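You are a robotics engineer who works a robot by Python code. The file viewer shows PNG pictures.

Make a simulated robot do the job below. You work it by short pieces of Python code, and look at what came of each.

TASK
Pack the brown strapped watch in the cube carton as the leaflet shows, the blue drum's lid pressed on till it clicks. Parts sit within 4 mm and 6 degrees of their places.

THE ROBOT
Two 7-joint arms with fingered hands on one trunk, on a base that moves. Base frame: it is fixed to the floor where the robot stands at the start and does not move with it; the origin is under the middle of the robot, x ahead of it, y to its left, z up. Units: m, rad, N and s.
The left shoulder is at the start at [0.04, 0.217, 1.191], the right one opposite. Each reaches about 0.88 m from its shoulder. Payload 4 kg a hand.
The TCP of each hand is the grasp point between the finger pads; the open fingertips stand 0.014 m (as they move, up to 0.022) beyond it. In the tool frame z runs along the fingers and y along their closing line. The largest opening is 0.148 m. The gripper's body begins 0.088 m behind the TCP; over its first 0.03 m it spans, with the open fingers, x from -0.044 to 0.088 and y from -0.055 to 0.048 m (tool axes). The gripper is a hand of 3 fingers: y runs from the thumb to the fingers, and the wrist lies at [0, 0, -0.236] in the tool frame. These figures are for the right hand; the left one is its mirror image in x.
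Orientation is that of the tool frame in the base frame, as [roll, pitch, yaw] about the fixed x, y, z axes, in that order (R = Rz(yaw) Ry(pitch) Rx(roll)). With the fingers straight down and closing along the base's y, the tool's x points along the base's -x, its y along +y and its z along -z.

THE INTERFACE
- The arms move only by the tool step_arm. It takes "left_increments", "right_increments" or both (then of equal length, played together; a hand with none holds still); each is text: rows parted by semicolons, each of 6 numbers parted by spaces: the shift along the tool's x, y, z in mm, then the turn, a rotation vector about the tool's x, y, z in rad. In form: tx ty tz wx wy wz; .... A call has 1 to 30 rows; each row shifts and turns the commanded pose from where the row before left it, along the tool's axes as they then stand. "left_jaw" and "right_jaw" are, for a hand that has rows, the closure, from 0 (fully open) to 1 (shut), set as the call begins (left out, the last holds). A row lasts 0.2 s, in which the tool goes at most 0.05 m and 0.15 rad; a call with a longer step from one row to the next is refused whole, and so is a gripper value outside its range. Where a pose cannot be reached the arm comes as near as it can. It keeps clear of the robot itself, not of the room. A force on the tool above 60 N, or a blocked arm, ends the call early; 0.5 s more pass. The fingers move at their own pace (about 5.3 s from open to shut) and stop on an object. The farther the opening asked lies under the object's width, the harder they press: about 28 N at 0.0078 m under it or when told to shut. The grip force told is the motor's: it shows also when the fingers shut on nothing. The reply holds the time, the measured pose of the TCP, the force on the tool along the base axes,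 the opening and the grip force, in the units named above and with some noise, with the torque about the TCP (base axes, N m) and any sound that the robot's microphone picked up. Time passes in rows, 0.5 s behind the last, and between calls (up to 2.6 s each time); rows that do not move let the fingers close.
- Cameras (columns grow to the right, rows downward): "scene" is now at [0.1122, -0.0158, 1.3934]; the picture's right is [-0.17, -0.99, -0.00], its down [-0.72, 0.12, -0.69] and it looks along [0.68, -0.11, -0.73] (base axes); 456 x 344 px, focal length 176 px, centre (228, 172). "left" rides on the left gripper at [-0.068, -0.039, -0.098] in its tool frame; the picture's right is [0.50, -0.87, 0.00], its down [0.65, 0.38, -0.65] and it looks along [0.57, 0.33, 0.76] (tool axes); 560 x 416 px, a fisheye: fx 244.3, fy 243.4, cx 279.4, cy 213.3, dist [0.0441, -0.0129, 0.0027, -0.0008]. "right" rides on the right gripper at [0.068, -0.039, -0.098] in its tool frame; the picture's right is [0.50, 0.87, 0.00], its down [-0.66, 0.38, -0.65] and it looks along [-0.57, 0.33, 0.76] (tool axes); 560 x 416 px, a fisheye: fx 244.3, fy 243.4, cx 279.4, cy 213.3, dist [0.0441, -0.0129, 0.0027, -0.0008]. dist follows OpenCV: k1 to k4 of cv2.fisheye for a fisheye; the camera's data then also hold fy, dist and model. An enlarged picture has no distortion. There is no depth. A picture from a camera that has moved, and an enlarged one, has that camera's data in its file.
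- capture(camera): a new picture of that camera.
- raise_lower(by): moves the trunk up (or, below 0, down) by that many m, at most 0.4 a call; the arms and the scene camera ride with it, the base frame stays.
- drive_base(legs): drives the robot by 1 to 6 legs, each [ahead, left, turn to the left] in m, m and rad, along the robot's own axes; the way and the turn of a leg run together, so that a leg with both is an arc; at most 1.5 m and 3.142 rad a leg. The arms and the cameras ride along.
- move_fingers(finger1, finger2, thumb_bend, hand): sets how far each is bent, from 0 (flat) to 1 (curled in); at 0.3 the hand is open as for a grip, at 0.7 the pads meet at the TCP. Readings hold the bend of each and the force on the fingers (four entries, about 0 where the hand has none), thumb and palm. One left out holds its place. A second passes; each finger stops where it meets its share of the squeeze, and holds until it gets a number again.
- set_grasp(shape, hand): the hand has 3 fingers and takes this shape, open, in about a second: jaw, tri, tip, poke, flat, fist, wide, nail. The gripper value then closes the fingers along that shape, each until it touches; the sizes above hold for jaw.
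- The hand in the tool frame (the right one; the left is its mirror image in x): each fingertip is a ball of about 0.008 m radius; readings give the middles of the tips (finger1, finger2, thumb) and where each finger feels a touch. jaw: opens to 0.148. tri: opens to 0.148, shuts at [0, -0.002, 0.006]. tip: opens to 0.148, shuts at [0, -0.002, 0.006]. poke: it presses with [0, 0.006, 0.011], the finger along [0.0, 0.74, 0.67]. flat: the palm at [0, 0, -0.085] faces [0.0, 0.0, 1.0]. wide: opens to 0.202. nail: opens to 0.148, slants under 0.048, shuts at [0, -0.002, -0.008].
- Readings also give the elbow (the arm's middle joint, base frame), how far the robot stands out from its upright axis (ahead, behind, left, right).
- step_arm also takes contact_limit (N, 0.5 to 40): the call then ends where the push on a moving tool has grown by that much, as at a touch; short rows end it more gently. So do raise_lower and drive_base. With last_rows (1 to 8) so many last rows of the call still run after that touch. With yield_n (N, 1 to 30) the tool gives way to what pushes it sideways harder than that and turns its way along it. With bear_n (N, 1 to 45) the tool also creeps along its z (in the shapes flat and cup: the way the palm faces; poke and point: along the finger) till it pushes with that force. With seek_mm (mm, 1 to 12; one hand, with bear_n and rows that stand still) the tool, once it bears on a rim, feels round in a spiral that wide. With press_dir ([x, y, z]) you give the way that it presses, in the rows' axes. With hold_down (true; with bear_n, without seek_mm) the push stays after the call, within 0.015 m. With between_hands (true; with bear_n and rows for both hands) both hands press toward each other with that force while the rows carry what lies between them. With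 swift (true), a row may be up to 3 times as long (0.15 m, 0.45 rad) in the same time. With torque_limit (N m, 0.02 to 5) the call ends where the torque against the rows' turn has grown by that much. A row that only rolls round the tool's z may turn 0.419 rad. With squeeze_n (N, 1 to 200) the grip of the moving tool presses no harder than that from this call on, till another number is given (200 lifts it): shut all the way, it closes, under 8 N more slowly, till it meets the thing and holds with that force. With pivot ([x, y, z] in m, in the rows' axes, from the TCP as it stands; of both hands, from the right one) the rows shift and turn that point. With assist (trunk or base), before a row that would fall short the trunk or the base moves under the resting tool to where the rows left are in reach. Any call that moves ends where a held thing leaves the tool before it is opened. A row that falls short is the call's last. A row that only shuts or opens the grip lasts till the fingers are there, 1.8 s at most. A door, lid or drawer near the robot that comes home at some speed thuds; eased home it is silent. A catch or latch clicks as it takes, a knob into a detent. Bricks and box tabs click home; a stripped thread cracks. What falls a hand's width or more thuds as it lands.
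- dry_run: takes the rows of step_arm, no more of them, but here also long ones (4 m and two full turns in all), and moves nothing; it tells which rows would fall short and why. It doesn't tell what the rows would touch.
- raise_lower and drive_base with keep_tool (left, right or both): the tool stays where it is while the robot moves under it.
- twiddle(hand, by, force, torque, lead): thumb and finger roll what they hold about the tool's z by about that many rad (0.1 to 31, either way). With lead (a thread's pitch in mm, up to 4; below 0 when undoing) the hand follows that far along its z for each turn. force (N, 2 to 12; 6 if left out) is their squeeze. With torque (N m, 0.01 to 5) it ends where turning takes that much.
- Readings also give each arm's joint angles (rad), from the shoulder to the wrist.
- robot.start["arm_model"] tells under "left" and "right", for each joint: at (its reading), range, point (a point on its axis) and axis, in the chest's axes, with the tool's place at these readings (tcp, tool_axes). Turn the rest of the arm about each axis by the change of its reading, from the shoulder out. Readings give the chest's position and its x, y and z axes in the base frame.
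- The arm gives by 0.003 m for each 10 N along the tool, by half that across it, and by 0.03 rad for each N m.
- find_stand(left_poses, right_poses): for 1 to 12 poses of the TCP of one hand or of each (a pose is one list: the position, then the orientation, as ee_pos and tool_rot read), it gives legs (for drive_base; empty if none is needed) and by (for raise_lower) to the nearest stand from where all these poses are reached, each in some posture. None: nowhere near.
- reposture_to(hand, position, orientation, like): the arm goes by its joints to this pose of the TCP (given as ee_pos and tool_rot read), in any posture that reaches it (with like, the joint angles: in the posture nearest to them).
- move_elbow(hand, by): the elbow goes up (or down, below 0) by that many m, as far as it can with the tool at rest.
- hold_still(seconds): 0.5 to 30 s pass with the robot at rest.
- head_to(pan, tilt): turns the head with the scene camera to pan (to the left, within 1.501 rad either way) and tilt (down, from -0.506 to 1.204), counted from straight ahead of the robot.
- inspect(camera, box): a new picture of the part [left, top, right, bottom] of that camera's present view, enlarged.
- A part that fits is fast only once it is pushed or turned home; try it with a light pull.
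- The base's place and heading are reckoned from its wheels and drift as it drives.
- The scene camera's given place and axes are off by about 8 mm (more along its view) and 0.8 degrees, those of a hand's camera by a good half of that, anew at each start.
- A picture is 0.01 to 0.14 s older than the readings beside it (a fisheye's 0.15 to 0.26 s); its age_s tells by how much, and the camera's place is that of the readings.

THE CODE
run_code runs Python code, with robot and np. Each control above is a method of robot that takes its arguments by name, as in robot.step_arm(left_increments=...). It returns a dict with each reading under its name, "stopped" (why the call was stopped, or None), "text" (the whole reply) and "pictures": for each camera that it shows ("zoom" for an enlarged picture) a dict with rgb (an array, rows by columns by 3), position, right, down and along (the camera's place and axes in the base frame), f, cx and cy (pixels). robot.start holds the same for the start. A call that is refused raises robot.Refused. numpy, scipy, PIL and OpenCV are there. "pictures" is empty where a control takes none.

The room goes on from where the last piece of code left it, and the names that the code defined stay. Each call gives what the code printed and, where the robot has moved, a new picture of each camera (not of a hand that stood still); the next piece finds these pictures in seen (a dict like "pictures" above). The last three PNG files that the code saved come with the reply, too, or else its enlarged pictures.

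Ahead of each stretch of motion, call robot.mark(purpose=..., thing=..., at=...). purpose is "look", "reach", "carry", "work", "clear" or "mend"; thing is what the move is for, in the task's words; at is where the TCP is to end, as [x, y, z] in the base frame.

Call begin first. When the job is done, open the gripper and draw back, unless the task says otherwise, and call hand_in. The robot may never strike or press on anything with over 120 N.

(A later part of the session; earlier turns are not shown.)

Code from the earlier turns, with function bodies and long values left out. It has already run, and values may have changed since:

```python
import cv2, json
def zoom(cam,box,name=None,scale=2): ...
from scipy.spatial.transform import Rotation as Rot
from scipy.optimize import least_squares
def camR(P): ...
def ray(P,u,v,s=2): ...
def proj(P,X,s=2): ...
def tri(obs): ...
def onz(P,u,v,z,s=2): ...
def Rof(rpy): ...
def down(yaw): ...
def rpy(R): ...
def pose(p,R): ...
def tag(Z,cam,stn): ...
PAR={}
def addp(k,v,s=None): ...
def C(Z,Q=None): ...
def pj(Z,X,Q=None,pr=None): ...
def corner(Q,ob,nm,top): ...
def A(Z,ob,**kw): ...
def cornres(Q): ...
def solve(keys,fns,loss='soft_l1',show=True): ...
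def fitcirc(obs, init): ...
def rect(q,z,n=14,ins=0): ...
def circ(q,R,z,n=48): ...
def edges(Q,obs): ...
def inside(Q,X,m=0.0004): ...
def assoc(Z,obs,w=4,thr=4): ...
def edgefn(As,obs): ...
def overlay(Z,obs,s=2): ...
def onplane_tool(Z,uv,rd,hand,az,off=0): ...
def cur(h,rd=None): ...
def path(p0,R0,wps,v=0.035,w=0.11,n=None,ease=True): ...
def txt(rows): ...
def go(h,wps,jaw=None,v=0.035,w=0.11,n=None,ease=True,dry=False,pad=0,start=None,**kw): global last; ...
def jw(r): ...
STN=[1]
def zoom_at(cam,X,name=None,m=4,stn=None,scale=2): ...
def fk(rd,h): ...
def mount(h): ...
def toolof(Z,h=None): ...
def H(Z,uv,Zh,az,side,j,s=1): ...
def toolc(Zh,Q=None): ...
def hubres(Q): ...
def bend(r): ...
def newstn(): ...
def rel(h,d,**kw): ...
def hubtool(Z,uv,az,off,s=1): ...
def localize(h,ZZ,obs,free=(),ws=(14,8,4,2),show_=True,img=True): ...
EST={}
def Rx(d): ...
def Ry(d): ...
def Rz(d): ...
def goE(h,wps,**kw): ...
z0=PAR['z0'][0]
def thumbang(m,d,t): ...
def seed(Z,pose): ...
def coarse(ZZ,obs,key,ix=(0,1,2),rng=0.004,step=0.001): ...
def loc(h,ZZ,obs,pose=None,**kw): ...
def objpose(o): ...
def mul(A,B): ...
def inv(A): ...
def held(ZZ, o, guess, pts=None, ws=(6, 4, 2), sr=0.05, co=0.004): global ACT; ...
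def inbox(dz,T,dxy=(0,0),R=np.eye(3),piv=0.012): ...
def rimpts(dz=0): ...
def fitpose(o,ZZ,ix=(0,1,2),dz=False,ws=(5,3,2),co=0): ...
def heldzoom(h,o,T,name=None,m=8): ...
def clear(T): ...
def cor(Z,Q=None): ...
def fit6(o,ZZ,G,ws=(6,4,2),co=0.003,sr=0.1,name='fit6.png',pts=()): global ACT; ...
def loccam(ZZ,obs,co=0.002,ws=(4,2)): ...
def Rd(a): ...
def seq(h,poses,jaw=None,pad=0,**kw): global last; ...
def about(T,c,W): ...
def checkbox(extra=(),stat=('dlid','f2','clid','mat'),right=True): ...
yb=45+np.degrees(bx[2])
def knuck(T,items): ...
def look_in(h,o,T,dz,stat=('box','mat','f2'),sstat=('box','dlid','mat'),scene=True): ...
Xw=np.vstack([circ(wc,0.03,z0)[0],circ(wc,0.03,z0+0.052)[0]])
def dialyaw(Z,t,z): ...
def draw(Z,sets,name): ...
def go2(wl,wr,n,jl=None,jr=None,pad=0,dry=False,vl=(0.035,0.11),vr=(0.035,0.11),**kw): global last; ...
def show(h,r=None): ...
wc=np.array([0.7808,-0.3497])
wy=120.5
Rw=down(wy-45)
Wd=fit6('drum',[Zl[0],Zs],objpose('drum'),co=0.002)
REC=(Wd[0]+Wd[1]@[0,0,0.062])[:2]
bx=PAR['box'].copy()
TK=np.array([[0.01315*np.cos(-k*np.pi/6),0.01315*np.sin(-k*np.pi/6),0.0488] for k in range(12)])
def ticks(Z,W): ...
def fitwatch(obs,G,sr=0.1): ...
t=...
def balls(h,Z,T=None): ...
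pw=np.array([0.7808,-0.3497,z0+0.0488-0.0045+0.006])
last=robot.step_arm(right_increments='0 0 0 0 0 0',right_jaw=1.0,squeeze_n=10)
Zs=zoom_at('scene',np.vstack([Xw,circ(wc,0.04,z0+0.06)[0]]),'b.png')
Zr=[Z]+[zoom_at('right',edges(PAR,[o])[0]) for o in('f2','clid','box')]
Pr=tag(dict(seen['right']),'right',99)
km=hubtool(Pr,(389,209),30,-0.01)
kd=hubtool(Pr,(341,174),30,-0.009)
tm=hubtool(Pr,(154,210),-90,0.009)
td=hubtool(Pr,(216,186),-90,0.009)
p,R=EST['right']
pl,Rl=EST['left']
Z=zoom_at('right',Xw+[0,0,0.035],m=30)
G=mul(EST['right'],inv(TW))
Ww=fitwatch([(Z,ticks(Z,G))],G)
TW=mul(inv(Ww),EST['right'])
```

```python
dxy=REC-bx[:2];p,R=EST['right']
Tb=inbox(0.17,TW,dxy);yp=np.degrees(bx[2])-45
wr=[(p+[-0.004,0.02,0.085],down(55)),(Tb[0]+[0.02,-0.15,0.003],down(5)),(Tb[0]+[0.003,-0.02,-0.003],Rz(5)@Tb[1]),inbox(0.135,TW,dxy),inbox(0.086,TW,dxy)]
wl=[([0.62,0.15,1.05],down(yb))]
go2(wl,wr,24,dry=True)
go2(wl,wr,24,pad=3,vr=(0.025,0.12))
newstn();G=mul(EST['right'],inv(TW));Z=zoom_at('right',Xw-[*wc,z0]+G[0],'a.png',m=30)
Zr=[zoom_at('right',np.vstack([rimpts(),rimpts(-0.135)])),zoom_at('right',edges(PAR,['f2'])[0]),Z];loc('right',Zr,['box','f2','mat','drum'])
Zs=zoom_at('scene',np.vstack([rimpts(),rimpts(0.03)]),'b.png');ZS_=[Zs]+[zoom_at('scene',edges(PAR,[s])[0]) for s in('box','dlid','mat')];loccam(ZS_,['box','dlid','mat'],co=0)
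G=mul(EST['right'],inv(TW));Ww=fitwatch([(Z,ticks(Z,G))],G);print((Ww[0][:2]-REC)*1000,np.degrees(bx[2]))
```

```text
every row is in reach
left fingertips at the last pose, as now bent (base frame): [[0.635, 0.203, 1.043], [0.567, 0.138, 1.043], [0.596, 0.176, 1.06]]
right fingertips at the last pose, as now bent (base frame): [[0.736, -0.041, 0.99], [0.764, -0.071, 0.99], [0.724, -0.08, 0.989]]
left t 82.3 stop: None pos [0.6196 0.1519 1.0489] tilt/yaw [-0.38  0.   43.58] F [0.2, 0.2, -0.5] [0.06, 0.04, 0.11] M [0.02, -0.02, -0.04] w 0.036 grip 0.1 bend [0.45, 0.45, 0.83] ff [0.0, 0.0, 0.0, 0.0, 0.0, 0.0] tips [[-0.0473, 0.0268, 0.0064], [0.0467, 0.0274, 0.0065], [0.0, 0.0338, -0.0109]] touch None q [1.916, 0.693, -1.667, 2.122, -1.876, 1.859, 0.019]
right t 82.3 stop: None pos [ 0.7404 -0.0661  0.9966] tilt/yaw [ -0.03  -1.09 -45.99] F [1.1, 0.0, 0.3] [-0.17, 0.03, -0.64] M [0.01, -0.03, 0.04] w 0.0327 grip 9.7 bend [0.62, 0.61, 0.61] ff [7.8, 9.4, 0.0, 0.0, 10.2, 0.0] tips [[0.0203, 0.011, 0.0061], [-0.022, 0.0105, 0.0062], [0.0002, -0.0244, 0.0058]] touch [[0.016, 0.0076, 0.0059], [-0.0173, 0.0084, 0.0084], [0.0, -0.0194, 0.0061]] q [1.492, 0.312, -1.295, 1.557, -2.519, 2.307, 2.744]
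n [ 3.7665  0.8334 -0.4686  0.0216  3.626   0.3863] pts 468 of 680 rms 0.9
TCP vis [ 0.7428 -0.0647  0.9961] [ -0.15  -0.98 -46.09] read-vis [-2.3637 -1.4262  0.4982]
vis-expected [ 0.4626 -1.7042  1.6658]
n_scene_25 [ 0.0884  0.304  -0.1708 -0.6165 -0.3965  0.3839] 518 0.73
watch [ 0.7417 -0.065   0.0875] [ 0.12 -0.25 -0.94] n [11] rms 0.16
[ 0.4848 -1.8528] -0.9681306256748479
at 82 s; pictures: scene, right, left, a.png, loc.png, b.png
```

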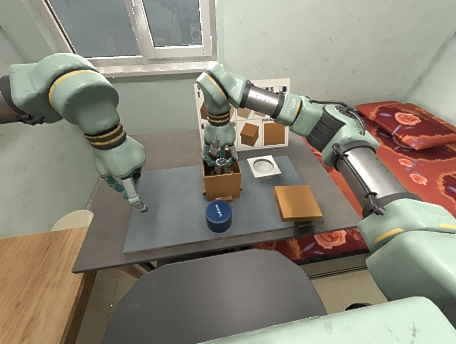

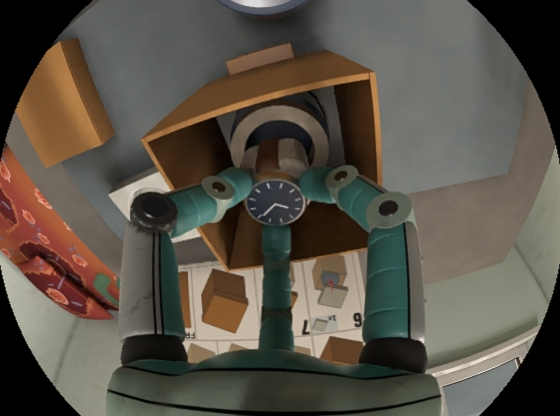

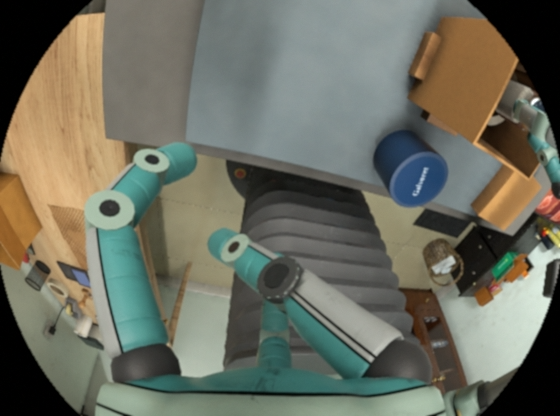

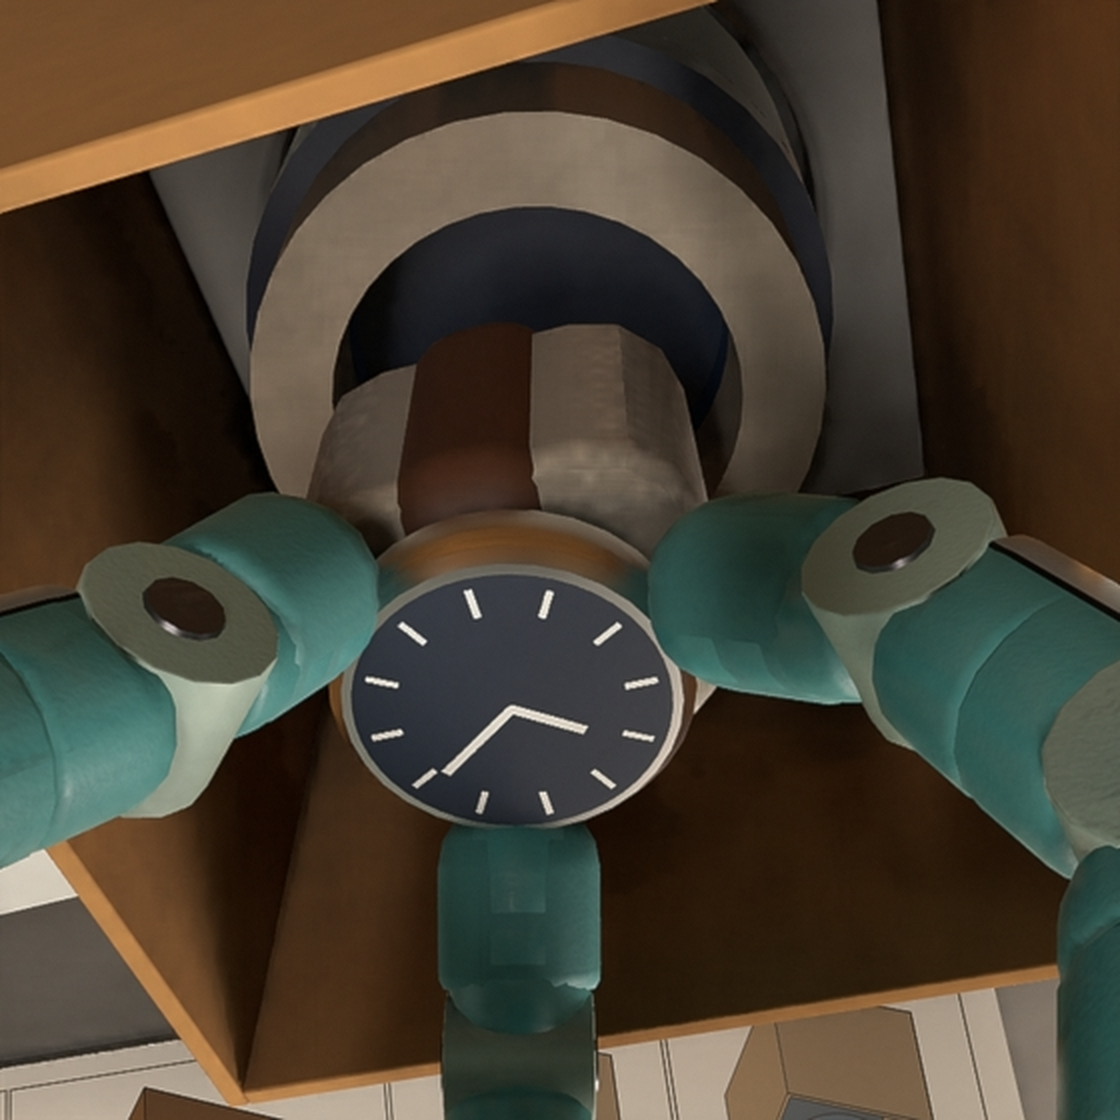

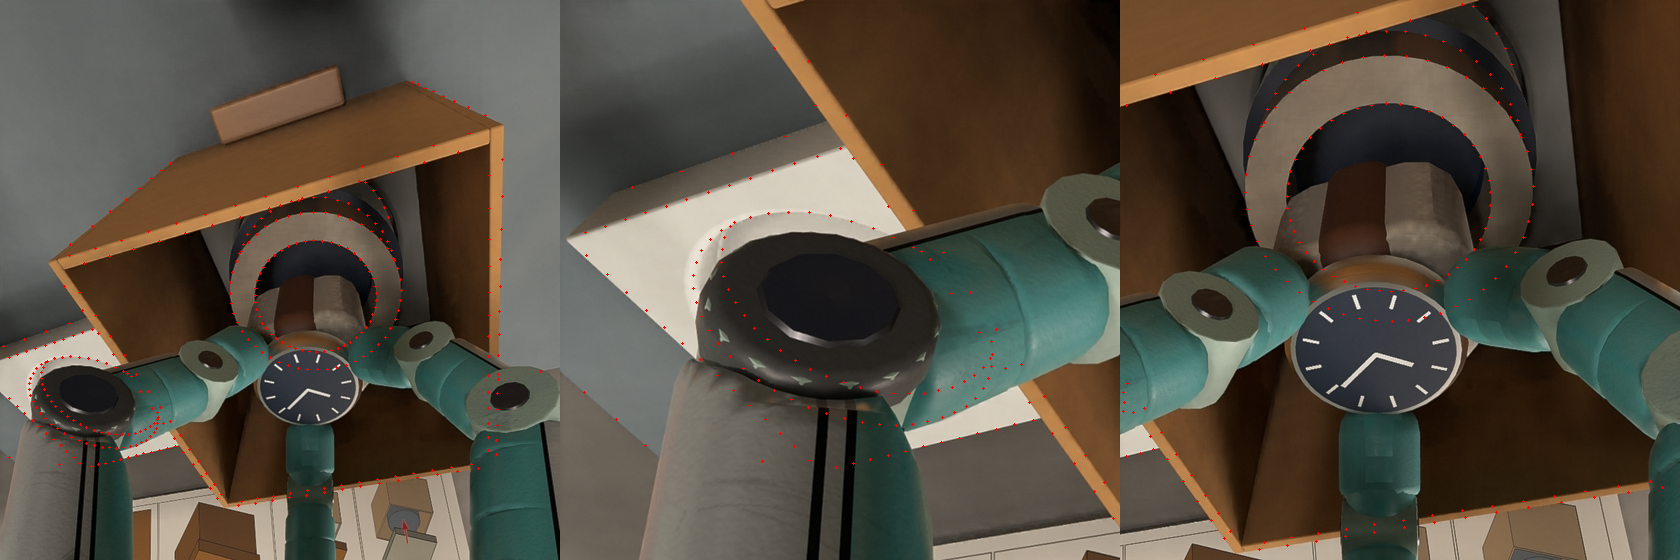

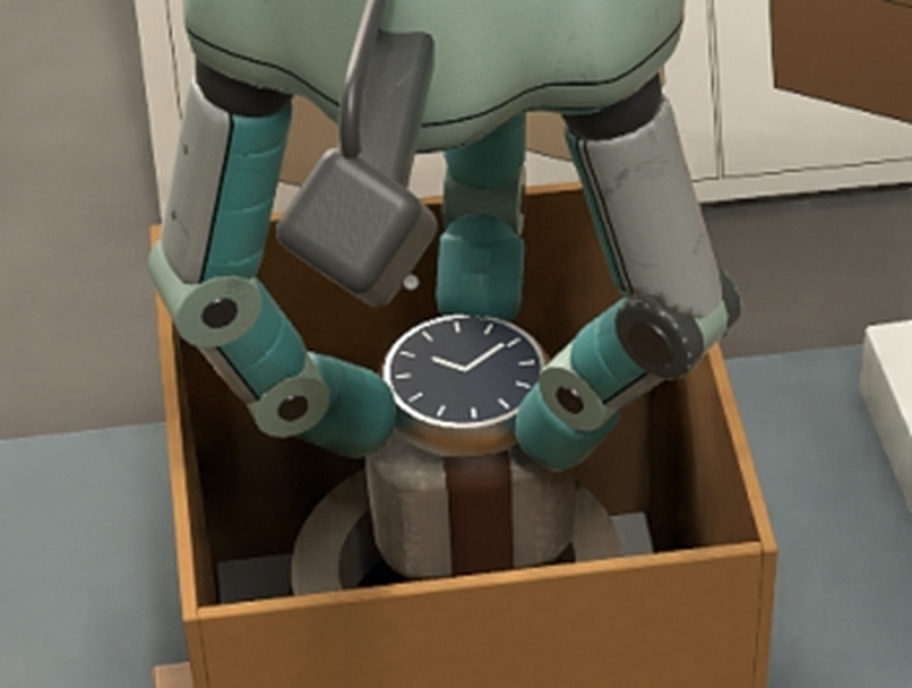

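```python
Ww=fitwatch([(Z,ticks(Z,Ww)),(Zs,ticks(Zs,Ww))],Ww);TW=mul(inv(Ww),EST['right'])
def Re(a): return Rot.from_rotvec(np.array([1,-1,0])/np.sqrt(2)*np.radians(a)).as_matrix()
items=[('f1 mid',km,30,.0095),('f2 mid',km,150,.0095),('th mid',tm,-90,.0095)]
knuck(inbox(0.049,TW,dxy,Re(3.5),0.004),items)
zs=(0.085,0.082,0.079,0.076,0.072,0.068,0.064,0.060,0.056,0.053,0.051,0.049)
seq('right',[inbox(z,TW,dxy,Re(3.5*np.clip((0.085-z)/0.03,0,1)),0.004) for z in zs],contact_limit=4,pad=1)
newstn();G=mul(EST['right'],inv(TW));Z=zoom_at('right',Xw-[*wc,z0]+G[0],'a.png',m=30)
Zr=[zoom_at('right',np.vstack([rimpts(),rimpts(-0.135)])),zoom_at('right',edges(PAR,['clid'])[0]),Z];loc('right',Zr,['box','clid','mat'],img=False)
Zs=zoom_at('scene',np.vstack([rimpts(),rimpts(0.03)]),'b.png')
G=mul(EST['right'],inv(TW));print(G[0]-[*REC,z0]);Ww=fitwatch([(Z,ticks(Z,G))],G);print((Ww[0][:2]-REC)*1000)
```

```text
watch [ 0.7436 -0.0657  0.086 ] [-0.05 -1.08 -0.94] n [11, 10] rms 1.5
f1 mid [-0.0164  0.0479  0.1454] 0.0574
f2 mid [ 0.0481 -0.017   0.1457] 0.0576
th mid [-0.0419 -0.042   0.1423] 0.0515
right t 85.3 stop: None pos [ 0.7379 -0.064   0.9596] tilt/yaw [  2.9   -0.52 -46.62] F [-0.6, 0.2, -1.1]  M [-0.02, -0.02, 0.0] w 0.0324 grip 9.4 bend [0.62, 0.62, 0.61] ff [7.9, 8.9, 0.0, 0.1, 10.6, 0.0] tips [[0.0203, 0.011, 0.0061], [-0.022, 0.0105, 0.0062], [0.0002, -0.0244, 0.0058]] touch [[0.0159, 0.0077, 0.0062], [-0.017, 0.008, 0.008], [0.0005, -0.0187, 0.0056]] q [1.388, 0.34, -1.262, 1.625, -2.564, 2.227, 2.812]
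n [ 2.5326 -1.8758  0.233   1.1563  2.6821  1.5002] pts 195 of 227 rms 0.66
TCP vis [ 0.7399 -0.0648  0.9588] [  2.84  -0.24 -46.55] read-vis [-1.9595  0.786   0.8134]
vis-expected [ 0.5971 -0.4962 -0.2734]
[ 0.001  -0.0002  0.0487]
watch [ 0.74   -0.0629  0.0502] [ 2.56 -1.7  -0.92] n [11] rms 0.11
[-1.2529  0.2575]
at 85 s; pictures: scene, right, a.png, b.png
```

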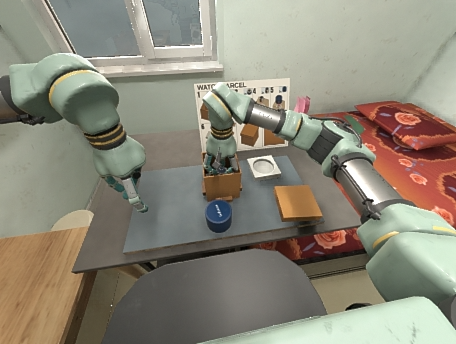

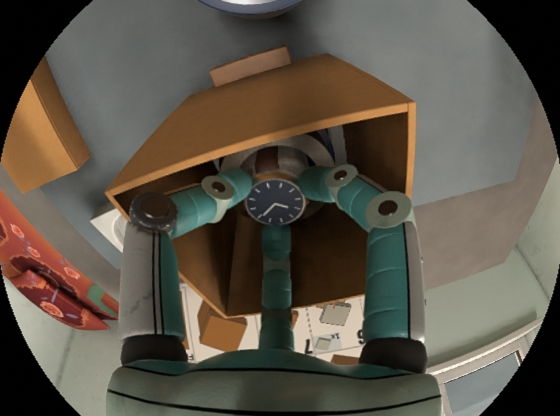

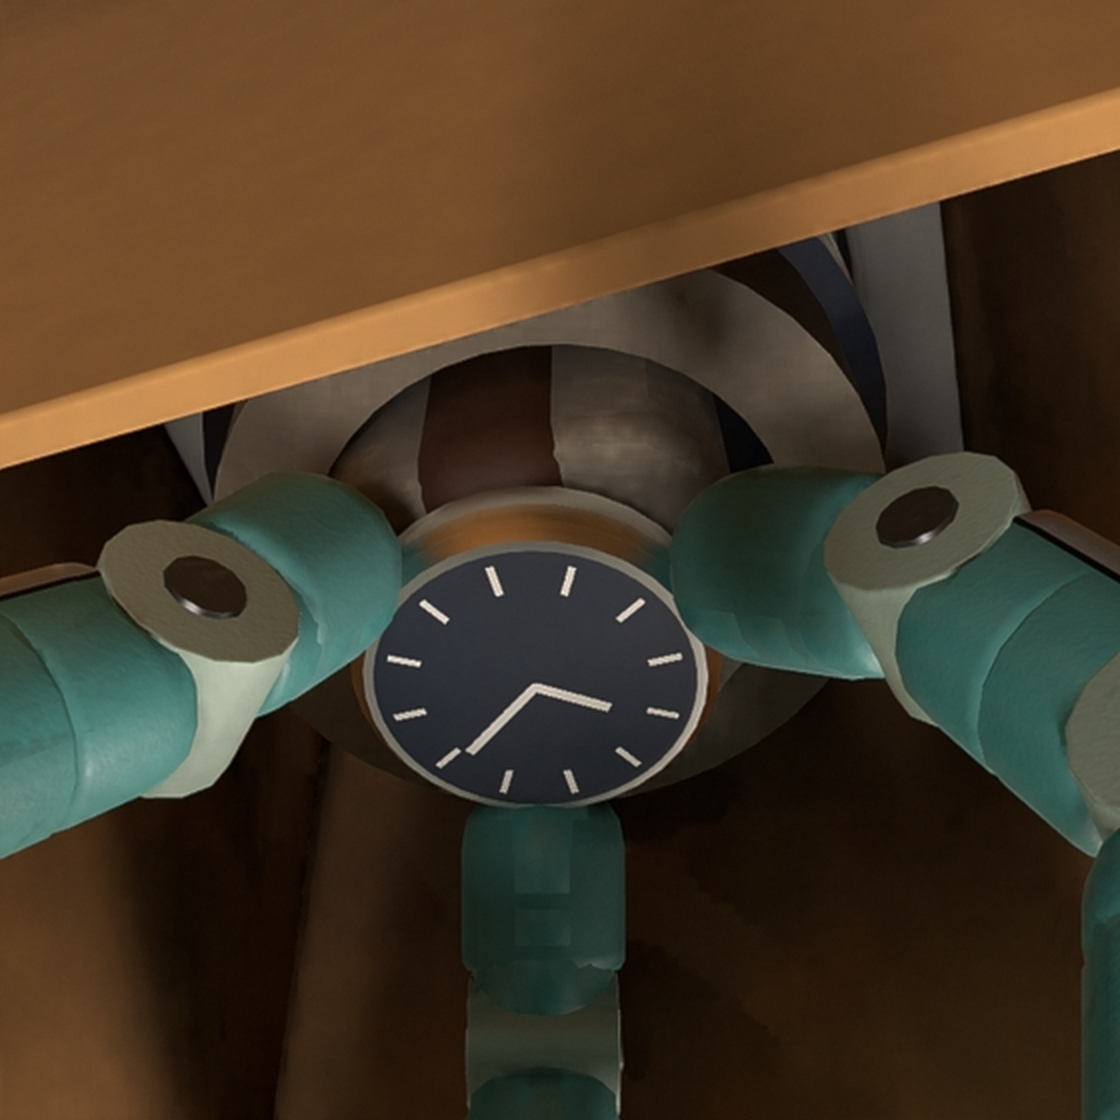

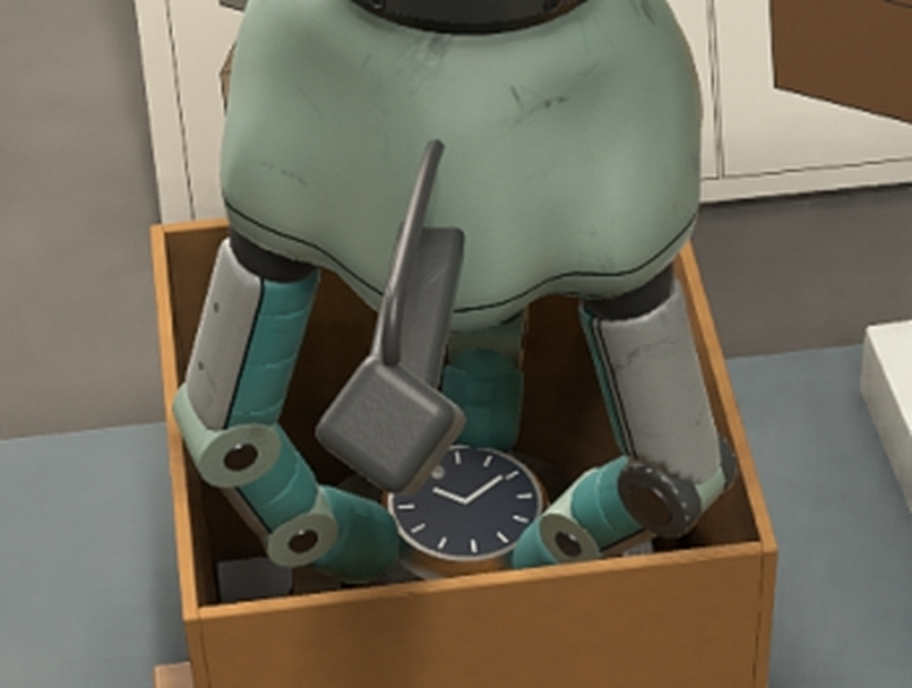

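```python
p,R=EST['right']
robot.mark(purpose='clear',thing='brown strapped watch',at=[float(p[0]),float(p[1]-0.01),float(p[2]+0.085)])
seq('right',[(p+[0,0,-0.001],R)],jaw=jw(0.029),pad=3)
if max(last['right_finger forces'])<2.5:
    goE('right',[(p+[0,0,0.045],R),(p+[0.004,-0.012,0.085],down(-38))],n=9,pad=3)
    newstn();G=(np.array([*REC,z0+0.0476]),Rz(-1));Z=zoom_at('right',Xw-[*wc,z0]+G[0],'a.png',m=25)
    Zr=[zoom_at('right',np.vstack([rimpts(),rimpts(-0.135)])),zoom_at('right',edges(PAR,['clid'])[0]),zoom_at('right',edges(PAR,['dlid'])[0]),Z];loc('right',Zr,['box','clid','dlid','mat'],img=False)
    Zs=zoom_at('scene',rimpts(),'b.png');L=checkbox([Zr[0]],stat=('dlid','mat','f2'),right=False)
    Wd=fit6('drum',[Z,Zs],objpose('drum'),co=0.002);Ww=fitwatch([(Z,ticks(Z,G))],G);print((Ww[0][:2]-PAR['box'][:2])*1000)
```

```text
right t 86.4 stop: None pos [ 0.7368 -0.0638  0.958 ] tilt/yaw [  2.9   -0.52 -46.62] F [-0.1, -1.2, -0.1] [-0.23, 0.36, 0.46] M [0.03, 0.0, -0.02] w 0.0412 grip 0.0 bend [0.59, 0.59, 0.59] ff [0.3, 0.0, 0.0, 0.0, 0.0, 0.0] tips [[0.0247, 0.0133, 0.006], [-0.0249, 0.0144, 0.0066], [-0.0004, -0.0281, 0.0062]] touch [[0.0521, 0.0314, -0.0326], None, None] q [1.384, 0.342, -1.262, 1.625, -2.564, 2.224, 2.812]
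right t 88.9 stop: None pos [ 0.7416 -0.0756  1.0442] tilt/yaw [ -0.03  -0.06 -37.85] F [0.1, 0.7, -0.2] [0.03, 0.19, 0.14] M [0.05, 0.03, -0.01] w 0.0431 grip 0.0 bend [0.59, 0.59, 0.58] ff [0.0, 0.0, 0.1, 0.0, 0.0, 0.0] tips [[0.025, 0.0135, 0.0055], [-0.0249, 0.0144, 0.0066], [0.0001, -0.029, 0.0069]] touch None q [1.604, 0.335, -1.311, 1.531, -2.417, 2.332, 2.566]
n [ 2.0392  0.112  -0.6614  2.0413  4.0449 -0.3863] pts 242 of 269 rms 0.74
TCP vis [ 0.743  -0.0767  1.0433] [ -0.07   0.14 -37.91] read-vis [-1.4275  1.12    0.8777]
vis-expected [-0.8319  0.066  -0.4643]
n_scene_27 [ 0.0531 -0.3943 -0.7697  0.5781 -0.8383  0.5771] 575 0.87
box [ 0.7407 -0.0624 -0.0183  0.1178  0.1179  0.1348  0.0029] [0.] pts 226 rms 0.54
drum pts [124, 47] rms 0.75 in box frame mm [ 0.499  -0.8779 13.825 ] [-0.18 -0.18  1.05]
watch [ 0.7411 -0.0629  0.0437] [ 1.75  0.26 -0.62] n [3] rms 0.16
[ 0.4635 -0.4793]
at 89 s; pictures: scene, right, a.png, b.png, fit6.png
```

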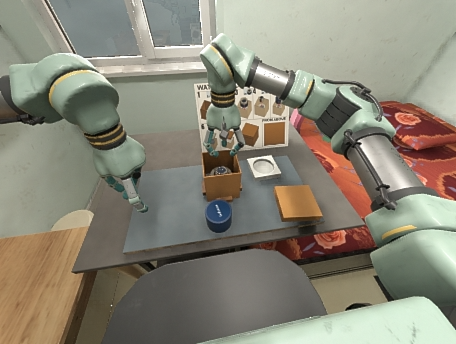

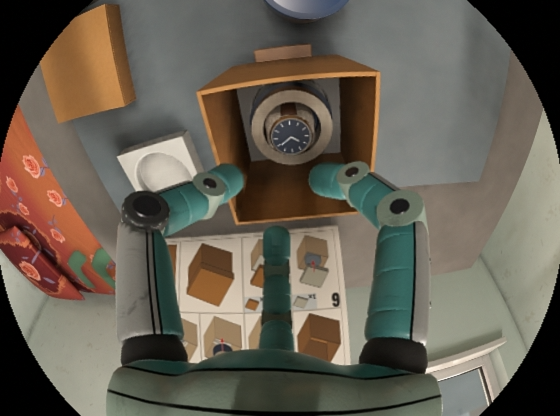

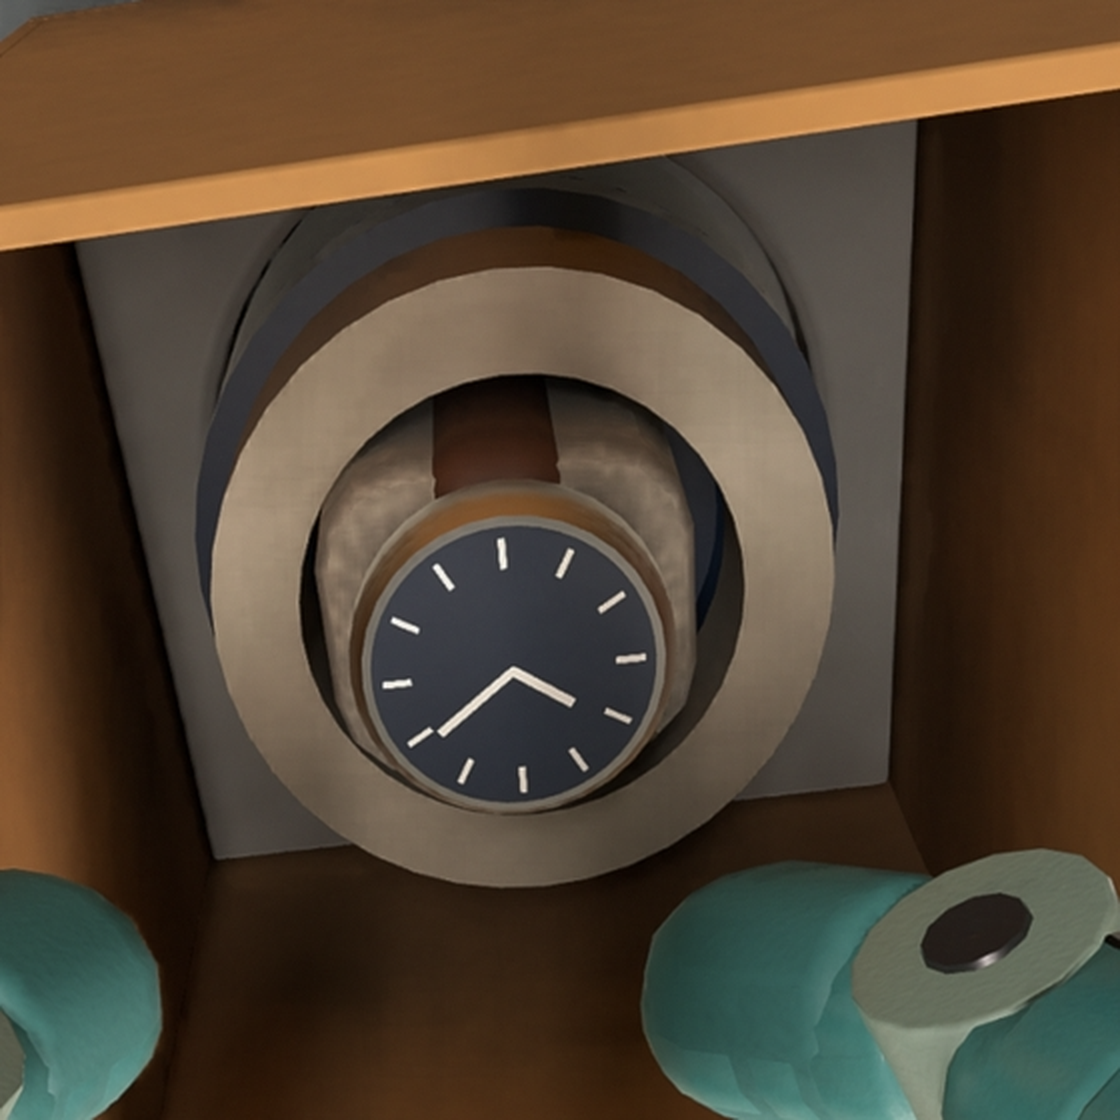

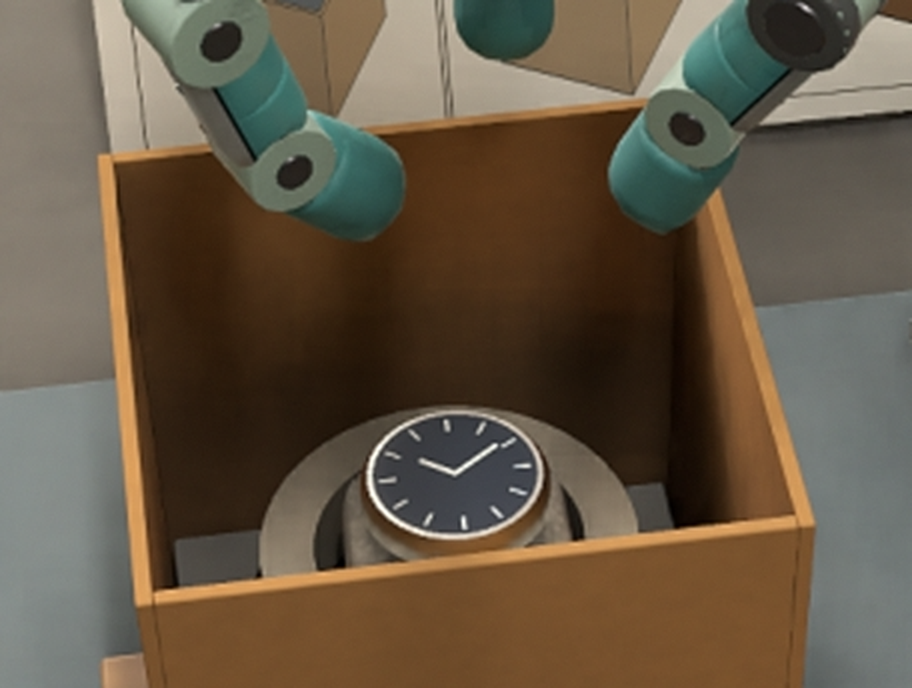

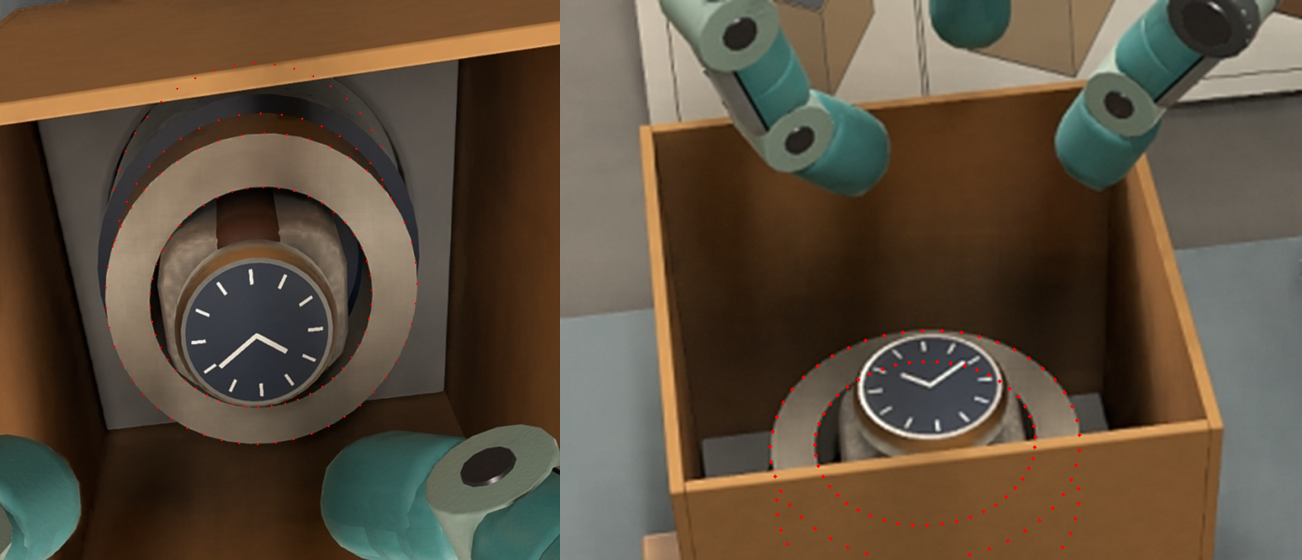

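```python
t=[(523,779),(466,771),(420,738),(397,684),(405,625),(443,576),(502,553),(565,563),(612,602),(631,658),(618,715),(579,759)]
t2=[(446,426),(481,428),(509,442),(522,466),(518,492),(496,513),(464,522),(429,519),(400,504),(387,481),(392,455),(415,435)]
Ww=fitwatch([(Z,[(k,np.array(u)/2) for k,u in enumerate(t)]),(Zs,[(k,np.array(u)/2) for k,u in enumerate(t2)])],G);print((Ww[0][:2]-PAR['box'][:2])*1000)
bx=PAR['box'].copy();REC=(Wd[0]+Wd[1]@[0,0,0.062])[:2];PAR['drum'][:2]=REC;dxy=REC-bx[:2];print(dxy)
P=tag(dict(seen['scene']),'scene',STN[0]);print('leaflet foot',onz(C(P),287,147,z0-0.012,1),onz(C(P),199,153,z0-0.012,1))
dl=PAR['dlid'].copy();f2=PAR['f2'].copy();yb=45+np.degrees(bx[2]);Rg=down(yb)
pg=np.array([dl[0],dl[1],z0+0.066-0.003])-Rg@np.array([0,0.027,0])
R2=down(np.degrees(f2[2]));p2=np.array([f2[0],f2[1],z0+0.023-0.007+0.006])
pl=EST['left'][0]
wl=[(pg+[0,0.10,0.12],Rg),(pg+[0,0.012,0.085],Rg),(pg+[0,0,0.03],Rg)];wr=[(p2+[-0.012,0.03,0.165],down(-5)),(p2+[0,0,0.13],R2)]
go2(wl,wr,16,dry=True)
T=(pg,Rg);knuck(T,[('f1 mid',(0.067,-0.048),150,0),('f1 tip',(0.07,0.006),150,0),('thumb base',(0.039,-0.09),-90,0),('cam',(0.09,-0.10),-150,0)])
```

```text
watch [ 0.7389 -0.064   0.0485] [ 0.71  0.38 -1.3 ] n [12, 12] rms 0.24
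[-1.7946 -1.6132]
[ 0.0003 -0.0007]
leaflet foot [ 0.9398 -0.4165  0.845 ] [0.9719 0.0111 0.845 ]
every row is in reach
left fingertips at the last pose, as now bent (base frame): [[0.636, -0.001, 0.944], [0.568, -0.066, 0.944], [0.597, -0.028, 0.961]]
right fingertips at the last pose, as now bent (base frame): [[0.776, -0.234, 1.003], [0.826, -0.232, 1.003], [0.802, -0.276, 1.003]]
f1 mid [-0.1019  0.0718  0.111 ] 0.1019
f1 tip [-0.1011  0.0747  0.057 ] 0.1011
thumb base [-0.0917 -0.0205  0.153 ] 0.0917
cam [-0.0323  0.0304  0.163 ] 0.0323
at 89 s; pictures: scene
```

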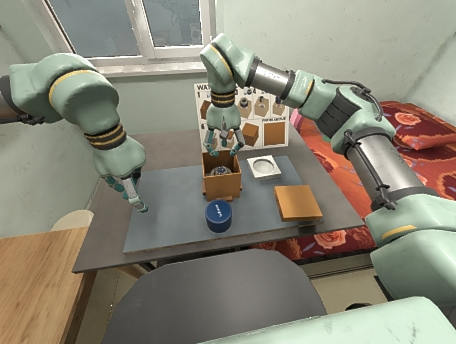

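```python
robot.mark(purpose='reach',thing="blue drum's lid",at=[float(a) for a in pg])
last=robot.move_fingers(finger1=0.375,finger2=0.375,hand='left')
go2(wl,wr,15,jr=0.0,pad=3,squeeze_n=20)
newstn();Zl=[zoom_at('left',edges(PAR,['dlid'])[0],'a.png',m=30),tag(zoom('left',[60,0,500,200]),'left',STN[0]),zoom_at('left',edges(PAR,['clid'])[0])]
loc('left',Zl,['dlid','mat','clid'])
```

```text
left t 94.3 stop: None pos [ 0.6213 -0.0512  0.9499] tilt/yaw [-0.38  0.11 43.58] F [-0.2, 0.5, -0.1] [-0.1, -0.03, -0.56] M [-0.01, 0.0, 0.0] w 0.047 grip 0.0 bend [0.37, 0.37, 0.83] ff [0.0, 0.1, 0.0, 0.0, 0.0, 0.1] tips [[-0.0595, 0.0339, 0.0061], [0.0597, 0.0355, 0.0066], [0.0, 0.0338, -0.0109]] touch None q [1.682, 0.124, -1.702, 1.836, -2.025, 1.71, 0.375]
right t 94.3 stop: None pos [ 0.8001 -0.2475  1.0103] tilt/yaw [ 0.02 -0.46  2.04] F [-0.2, 0.0, 0.1] [0.08, -0.02, -0.15] M [0.02, -0.01, 0.02] w 0.1468 grip 0.0 bend [0.3, 0.3, 0.3] ff [0.1, 0.0, 0.0, 0.1, 0.1, 0.0] tips [[0.0713, 0.0405, 0.0056], [-0.0705, 0.0406, 0.0061], [0.0008, -0.082, 0.0053]] touch None q [1.646, 0.618, -1.499, 1.353, -2.251, 2.08, 1.562]
n [ 2.3075 -1.4677  0.0259 -1.7461 -0.2864  2.6544] pts 224 of 256 rms 0.74
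TCP vis [ 0.622  -0.0536  0.9503] [-0.41  0.03 43.65] read-vis [-0.6643  2.4146 -0.3877]
vis-expected [ 0.3977 -0.4886  0.3095]
at 94 s; pictures: scene, right, left, a.png, loc.png
```

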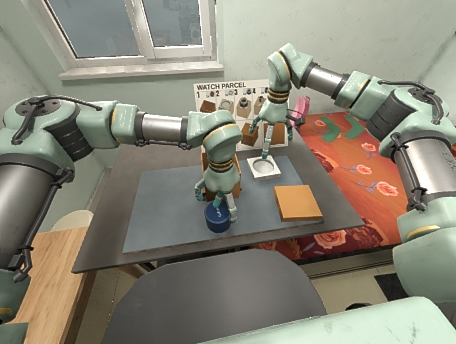

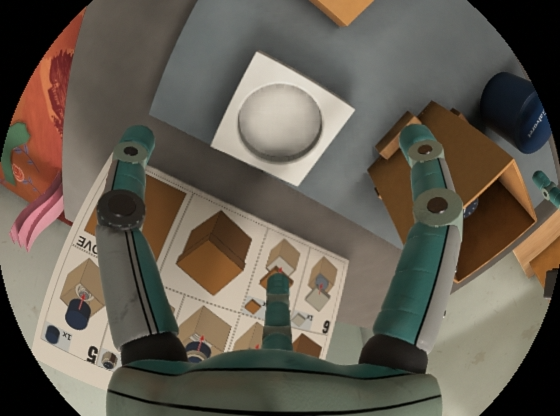

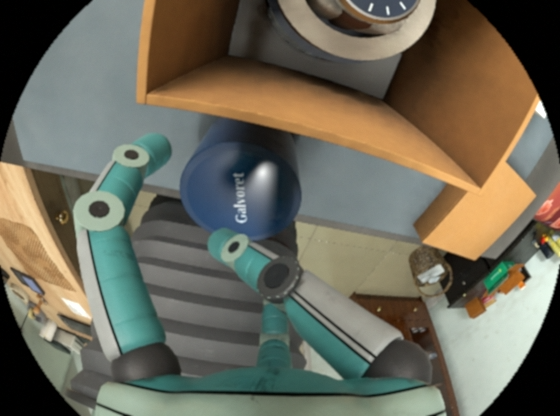

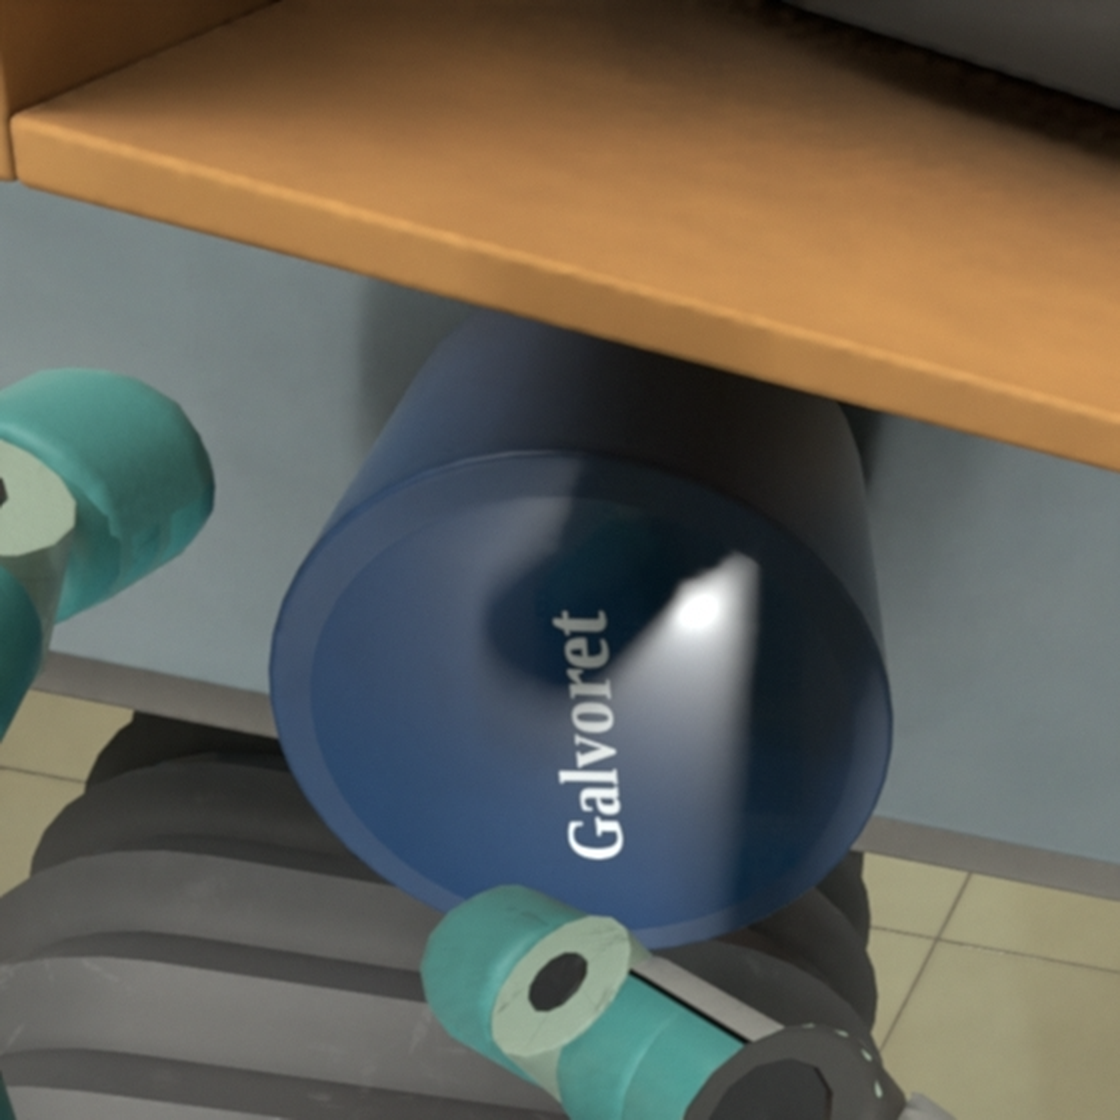

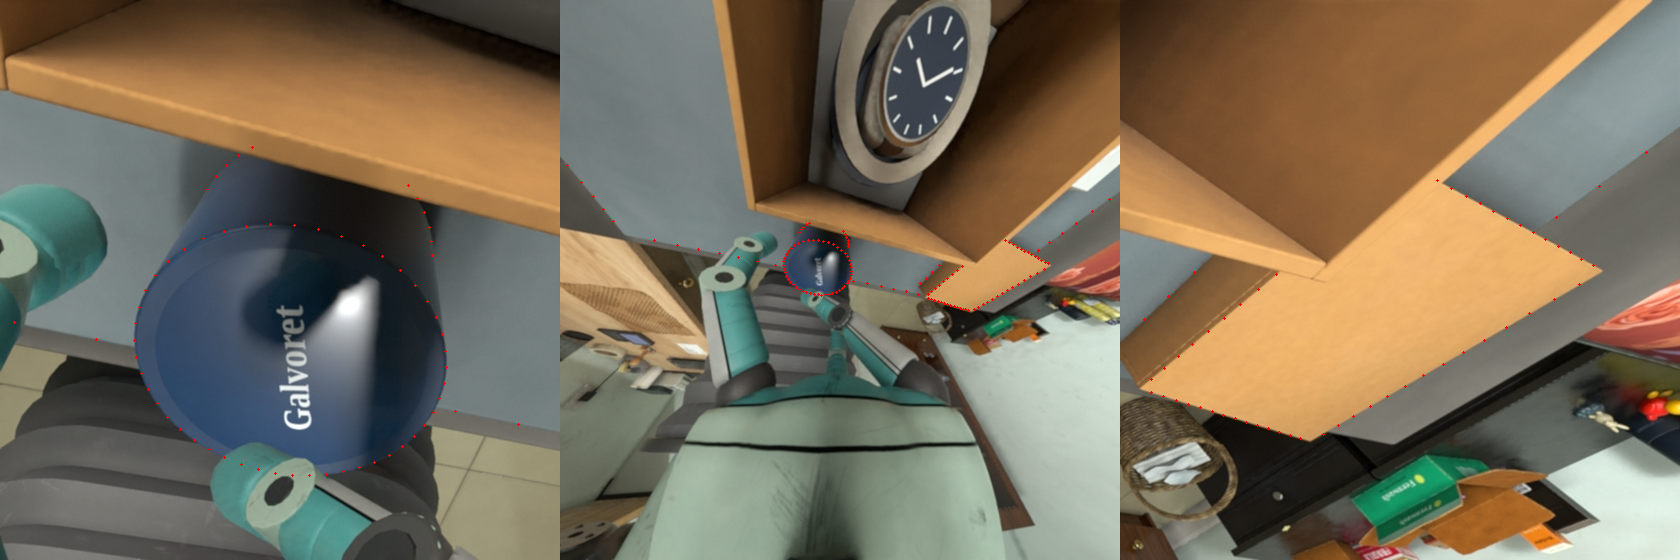

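```python
goE('left',[(pg,Rg)],n=5)
last=robot.move_fingers(finger1=0.55,finger2=0.55,hand='left');show('left')
ff=last['left_finger forces']
if min(ff[:2])>3:
    robot.mark(purpose='carry',thing="blue drum's lid",at=[float(REC[0]+0.016),float(REC[1]-0.016),float(z0+0.119)])
    goE('left',[(pg+[0,0,0.035],Rg)],n=5,pad=3)
    TO=(np.array([0,0,0.063])-Rg@np.array([0,np.mean([t[1] for t in last['left_fingertips'][:2]]),0]),Rg)
    newstn();Z=heldzoom('left','dlid',TO,m=20);Zl=[zoom_at('left',edges(PAR,['clid'])[0]),tag(zoom('left',[130,0,470,180]),'left',STN[0]),tag(zoom('left',[40,60,200,220]),'left',STN[0])]
    loc('left',Zl,['box','mat','clid'])
    Zs=zoom_at('scene',edges(PAR,['dlid'])[0]+[0,0,0.035],m=10);ZS_=[zoom_at('scene',edges(PAR,[o])[0]) for o in ('f2','clid','mat')];loccam(ZS_,['f2','clid','mat'],co=0)
    W=fit6('dlid',[Z,Zs],mul(EST['left'],inv(TO)));TO=mul(inv(W),EST['left']);print(inv(TO)[0]+inv(TO)[1]@[0,0,0.056],Rot.from_matrix(W[1]).as_rotvec(degrees=True))
```

```text
left t 95.7 stop: None pos [ 0.6189 -0.0525  0.9198] tilt/yaw [-0.21  0.11 43.98] F [-0.2, 0.3, 0.1]  M [-0.02, 0.03, 0.0] w 0.0469 grip 0.0 bend [0.37, 0.37, 0.83] ff [0.1, 0.1, 0.1, 0.0, 0.2, 0.0] tips [[-0.0595, 0.0339, 0.0061], [0.0597, 0.0355, 0.0066], [0.0, 0.0338, -0.0109]] touch None q [1.63, 0.119, -1.737, 1.833, -2.07, 1.676, 0.407]
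left t 96.7 stop: None pos [ 0.6189 -0.0525  0.9199] tilt/yaw [-0.21  0.11 43.98] F [-0.4, -0.2, -0.8] [-0.26, 0.01, -0.19] M [0.02, 0.01, 0.01] w 0.0355 grip 7.2 bend [0.46, 0.46, 0.83] ff [7.0, 7.1, 0.0, 0.1, 0.2, 0.1] tips [[-0.0462, 0.0227, 0.008], [0.0459, 0.0234, 0.0079], [0.0, 0.0338, -0.0109]] touch [[-0.0408, 0.0223, 0.0071], [0.0401, 0.0234, 0.0075], None] q [1.63, 0.119, -1.737, 1.833, -2.068, 1.676, 0.407]
left t 98.4 stop: None pos [ 0.6206 -0.0514  0.9544] tilt/yaw [-0.26  0.11 43.98] F [-0.7, -0.4, -0.1] [-0.09, -0.14, -0.4] M [-0.01, -0.03, 0.01] w 0.0355 grip 7.2 bend [0.46, 0.46, 0.83] ff [7.1, 7.1, 0.1, 0.0, 0.0, 0.0] tips [[-0.0462, 0.0227, 0.008], [0.0459, 0.0234, 0.0079], [0.0, 0.0338, -0.0109]] touch [[-0.041, 0.0232, 0.007], [0.0406, 0.023, 0.0079], None] q [1.693, 0.124, -1.696, 1.836, -2.014, 1.716, 0.38]
n [ 1.6795 -0.8838  0.0551  0.1045 -0.8696 -0.6513] pts 218 of 229 rms 0.74
TCP vis [ 0.6221 -0.0528  0.955 ] [-0.3   0.12 44.05] read-vis [-1.5379  1.4266 -0.5904]
vis-expected [0.5713 0.2994 0.0122]
n_scene_29 [0.7158 0.0246 0.606  0.105  1.2928 0.5277] 473 0.85
dlid pts [46, 54] rms 1.09 in box frame mm [-133.2988   21.7471   34.7308] [-1.07 -0.96  1.16]
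[0.0001 0.0219 0.0072] [-1.0704 -0.9608  0.1028]
at 98 s; pictures: scene, left, loc.png, fit6.png
```

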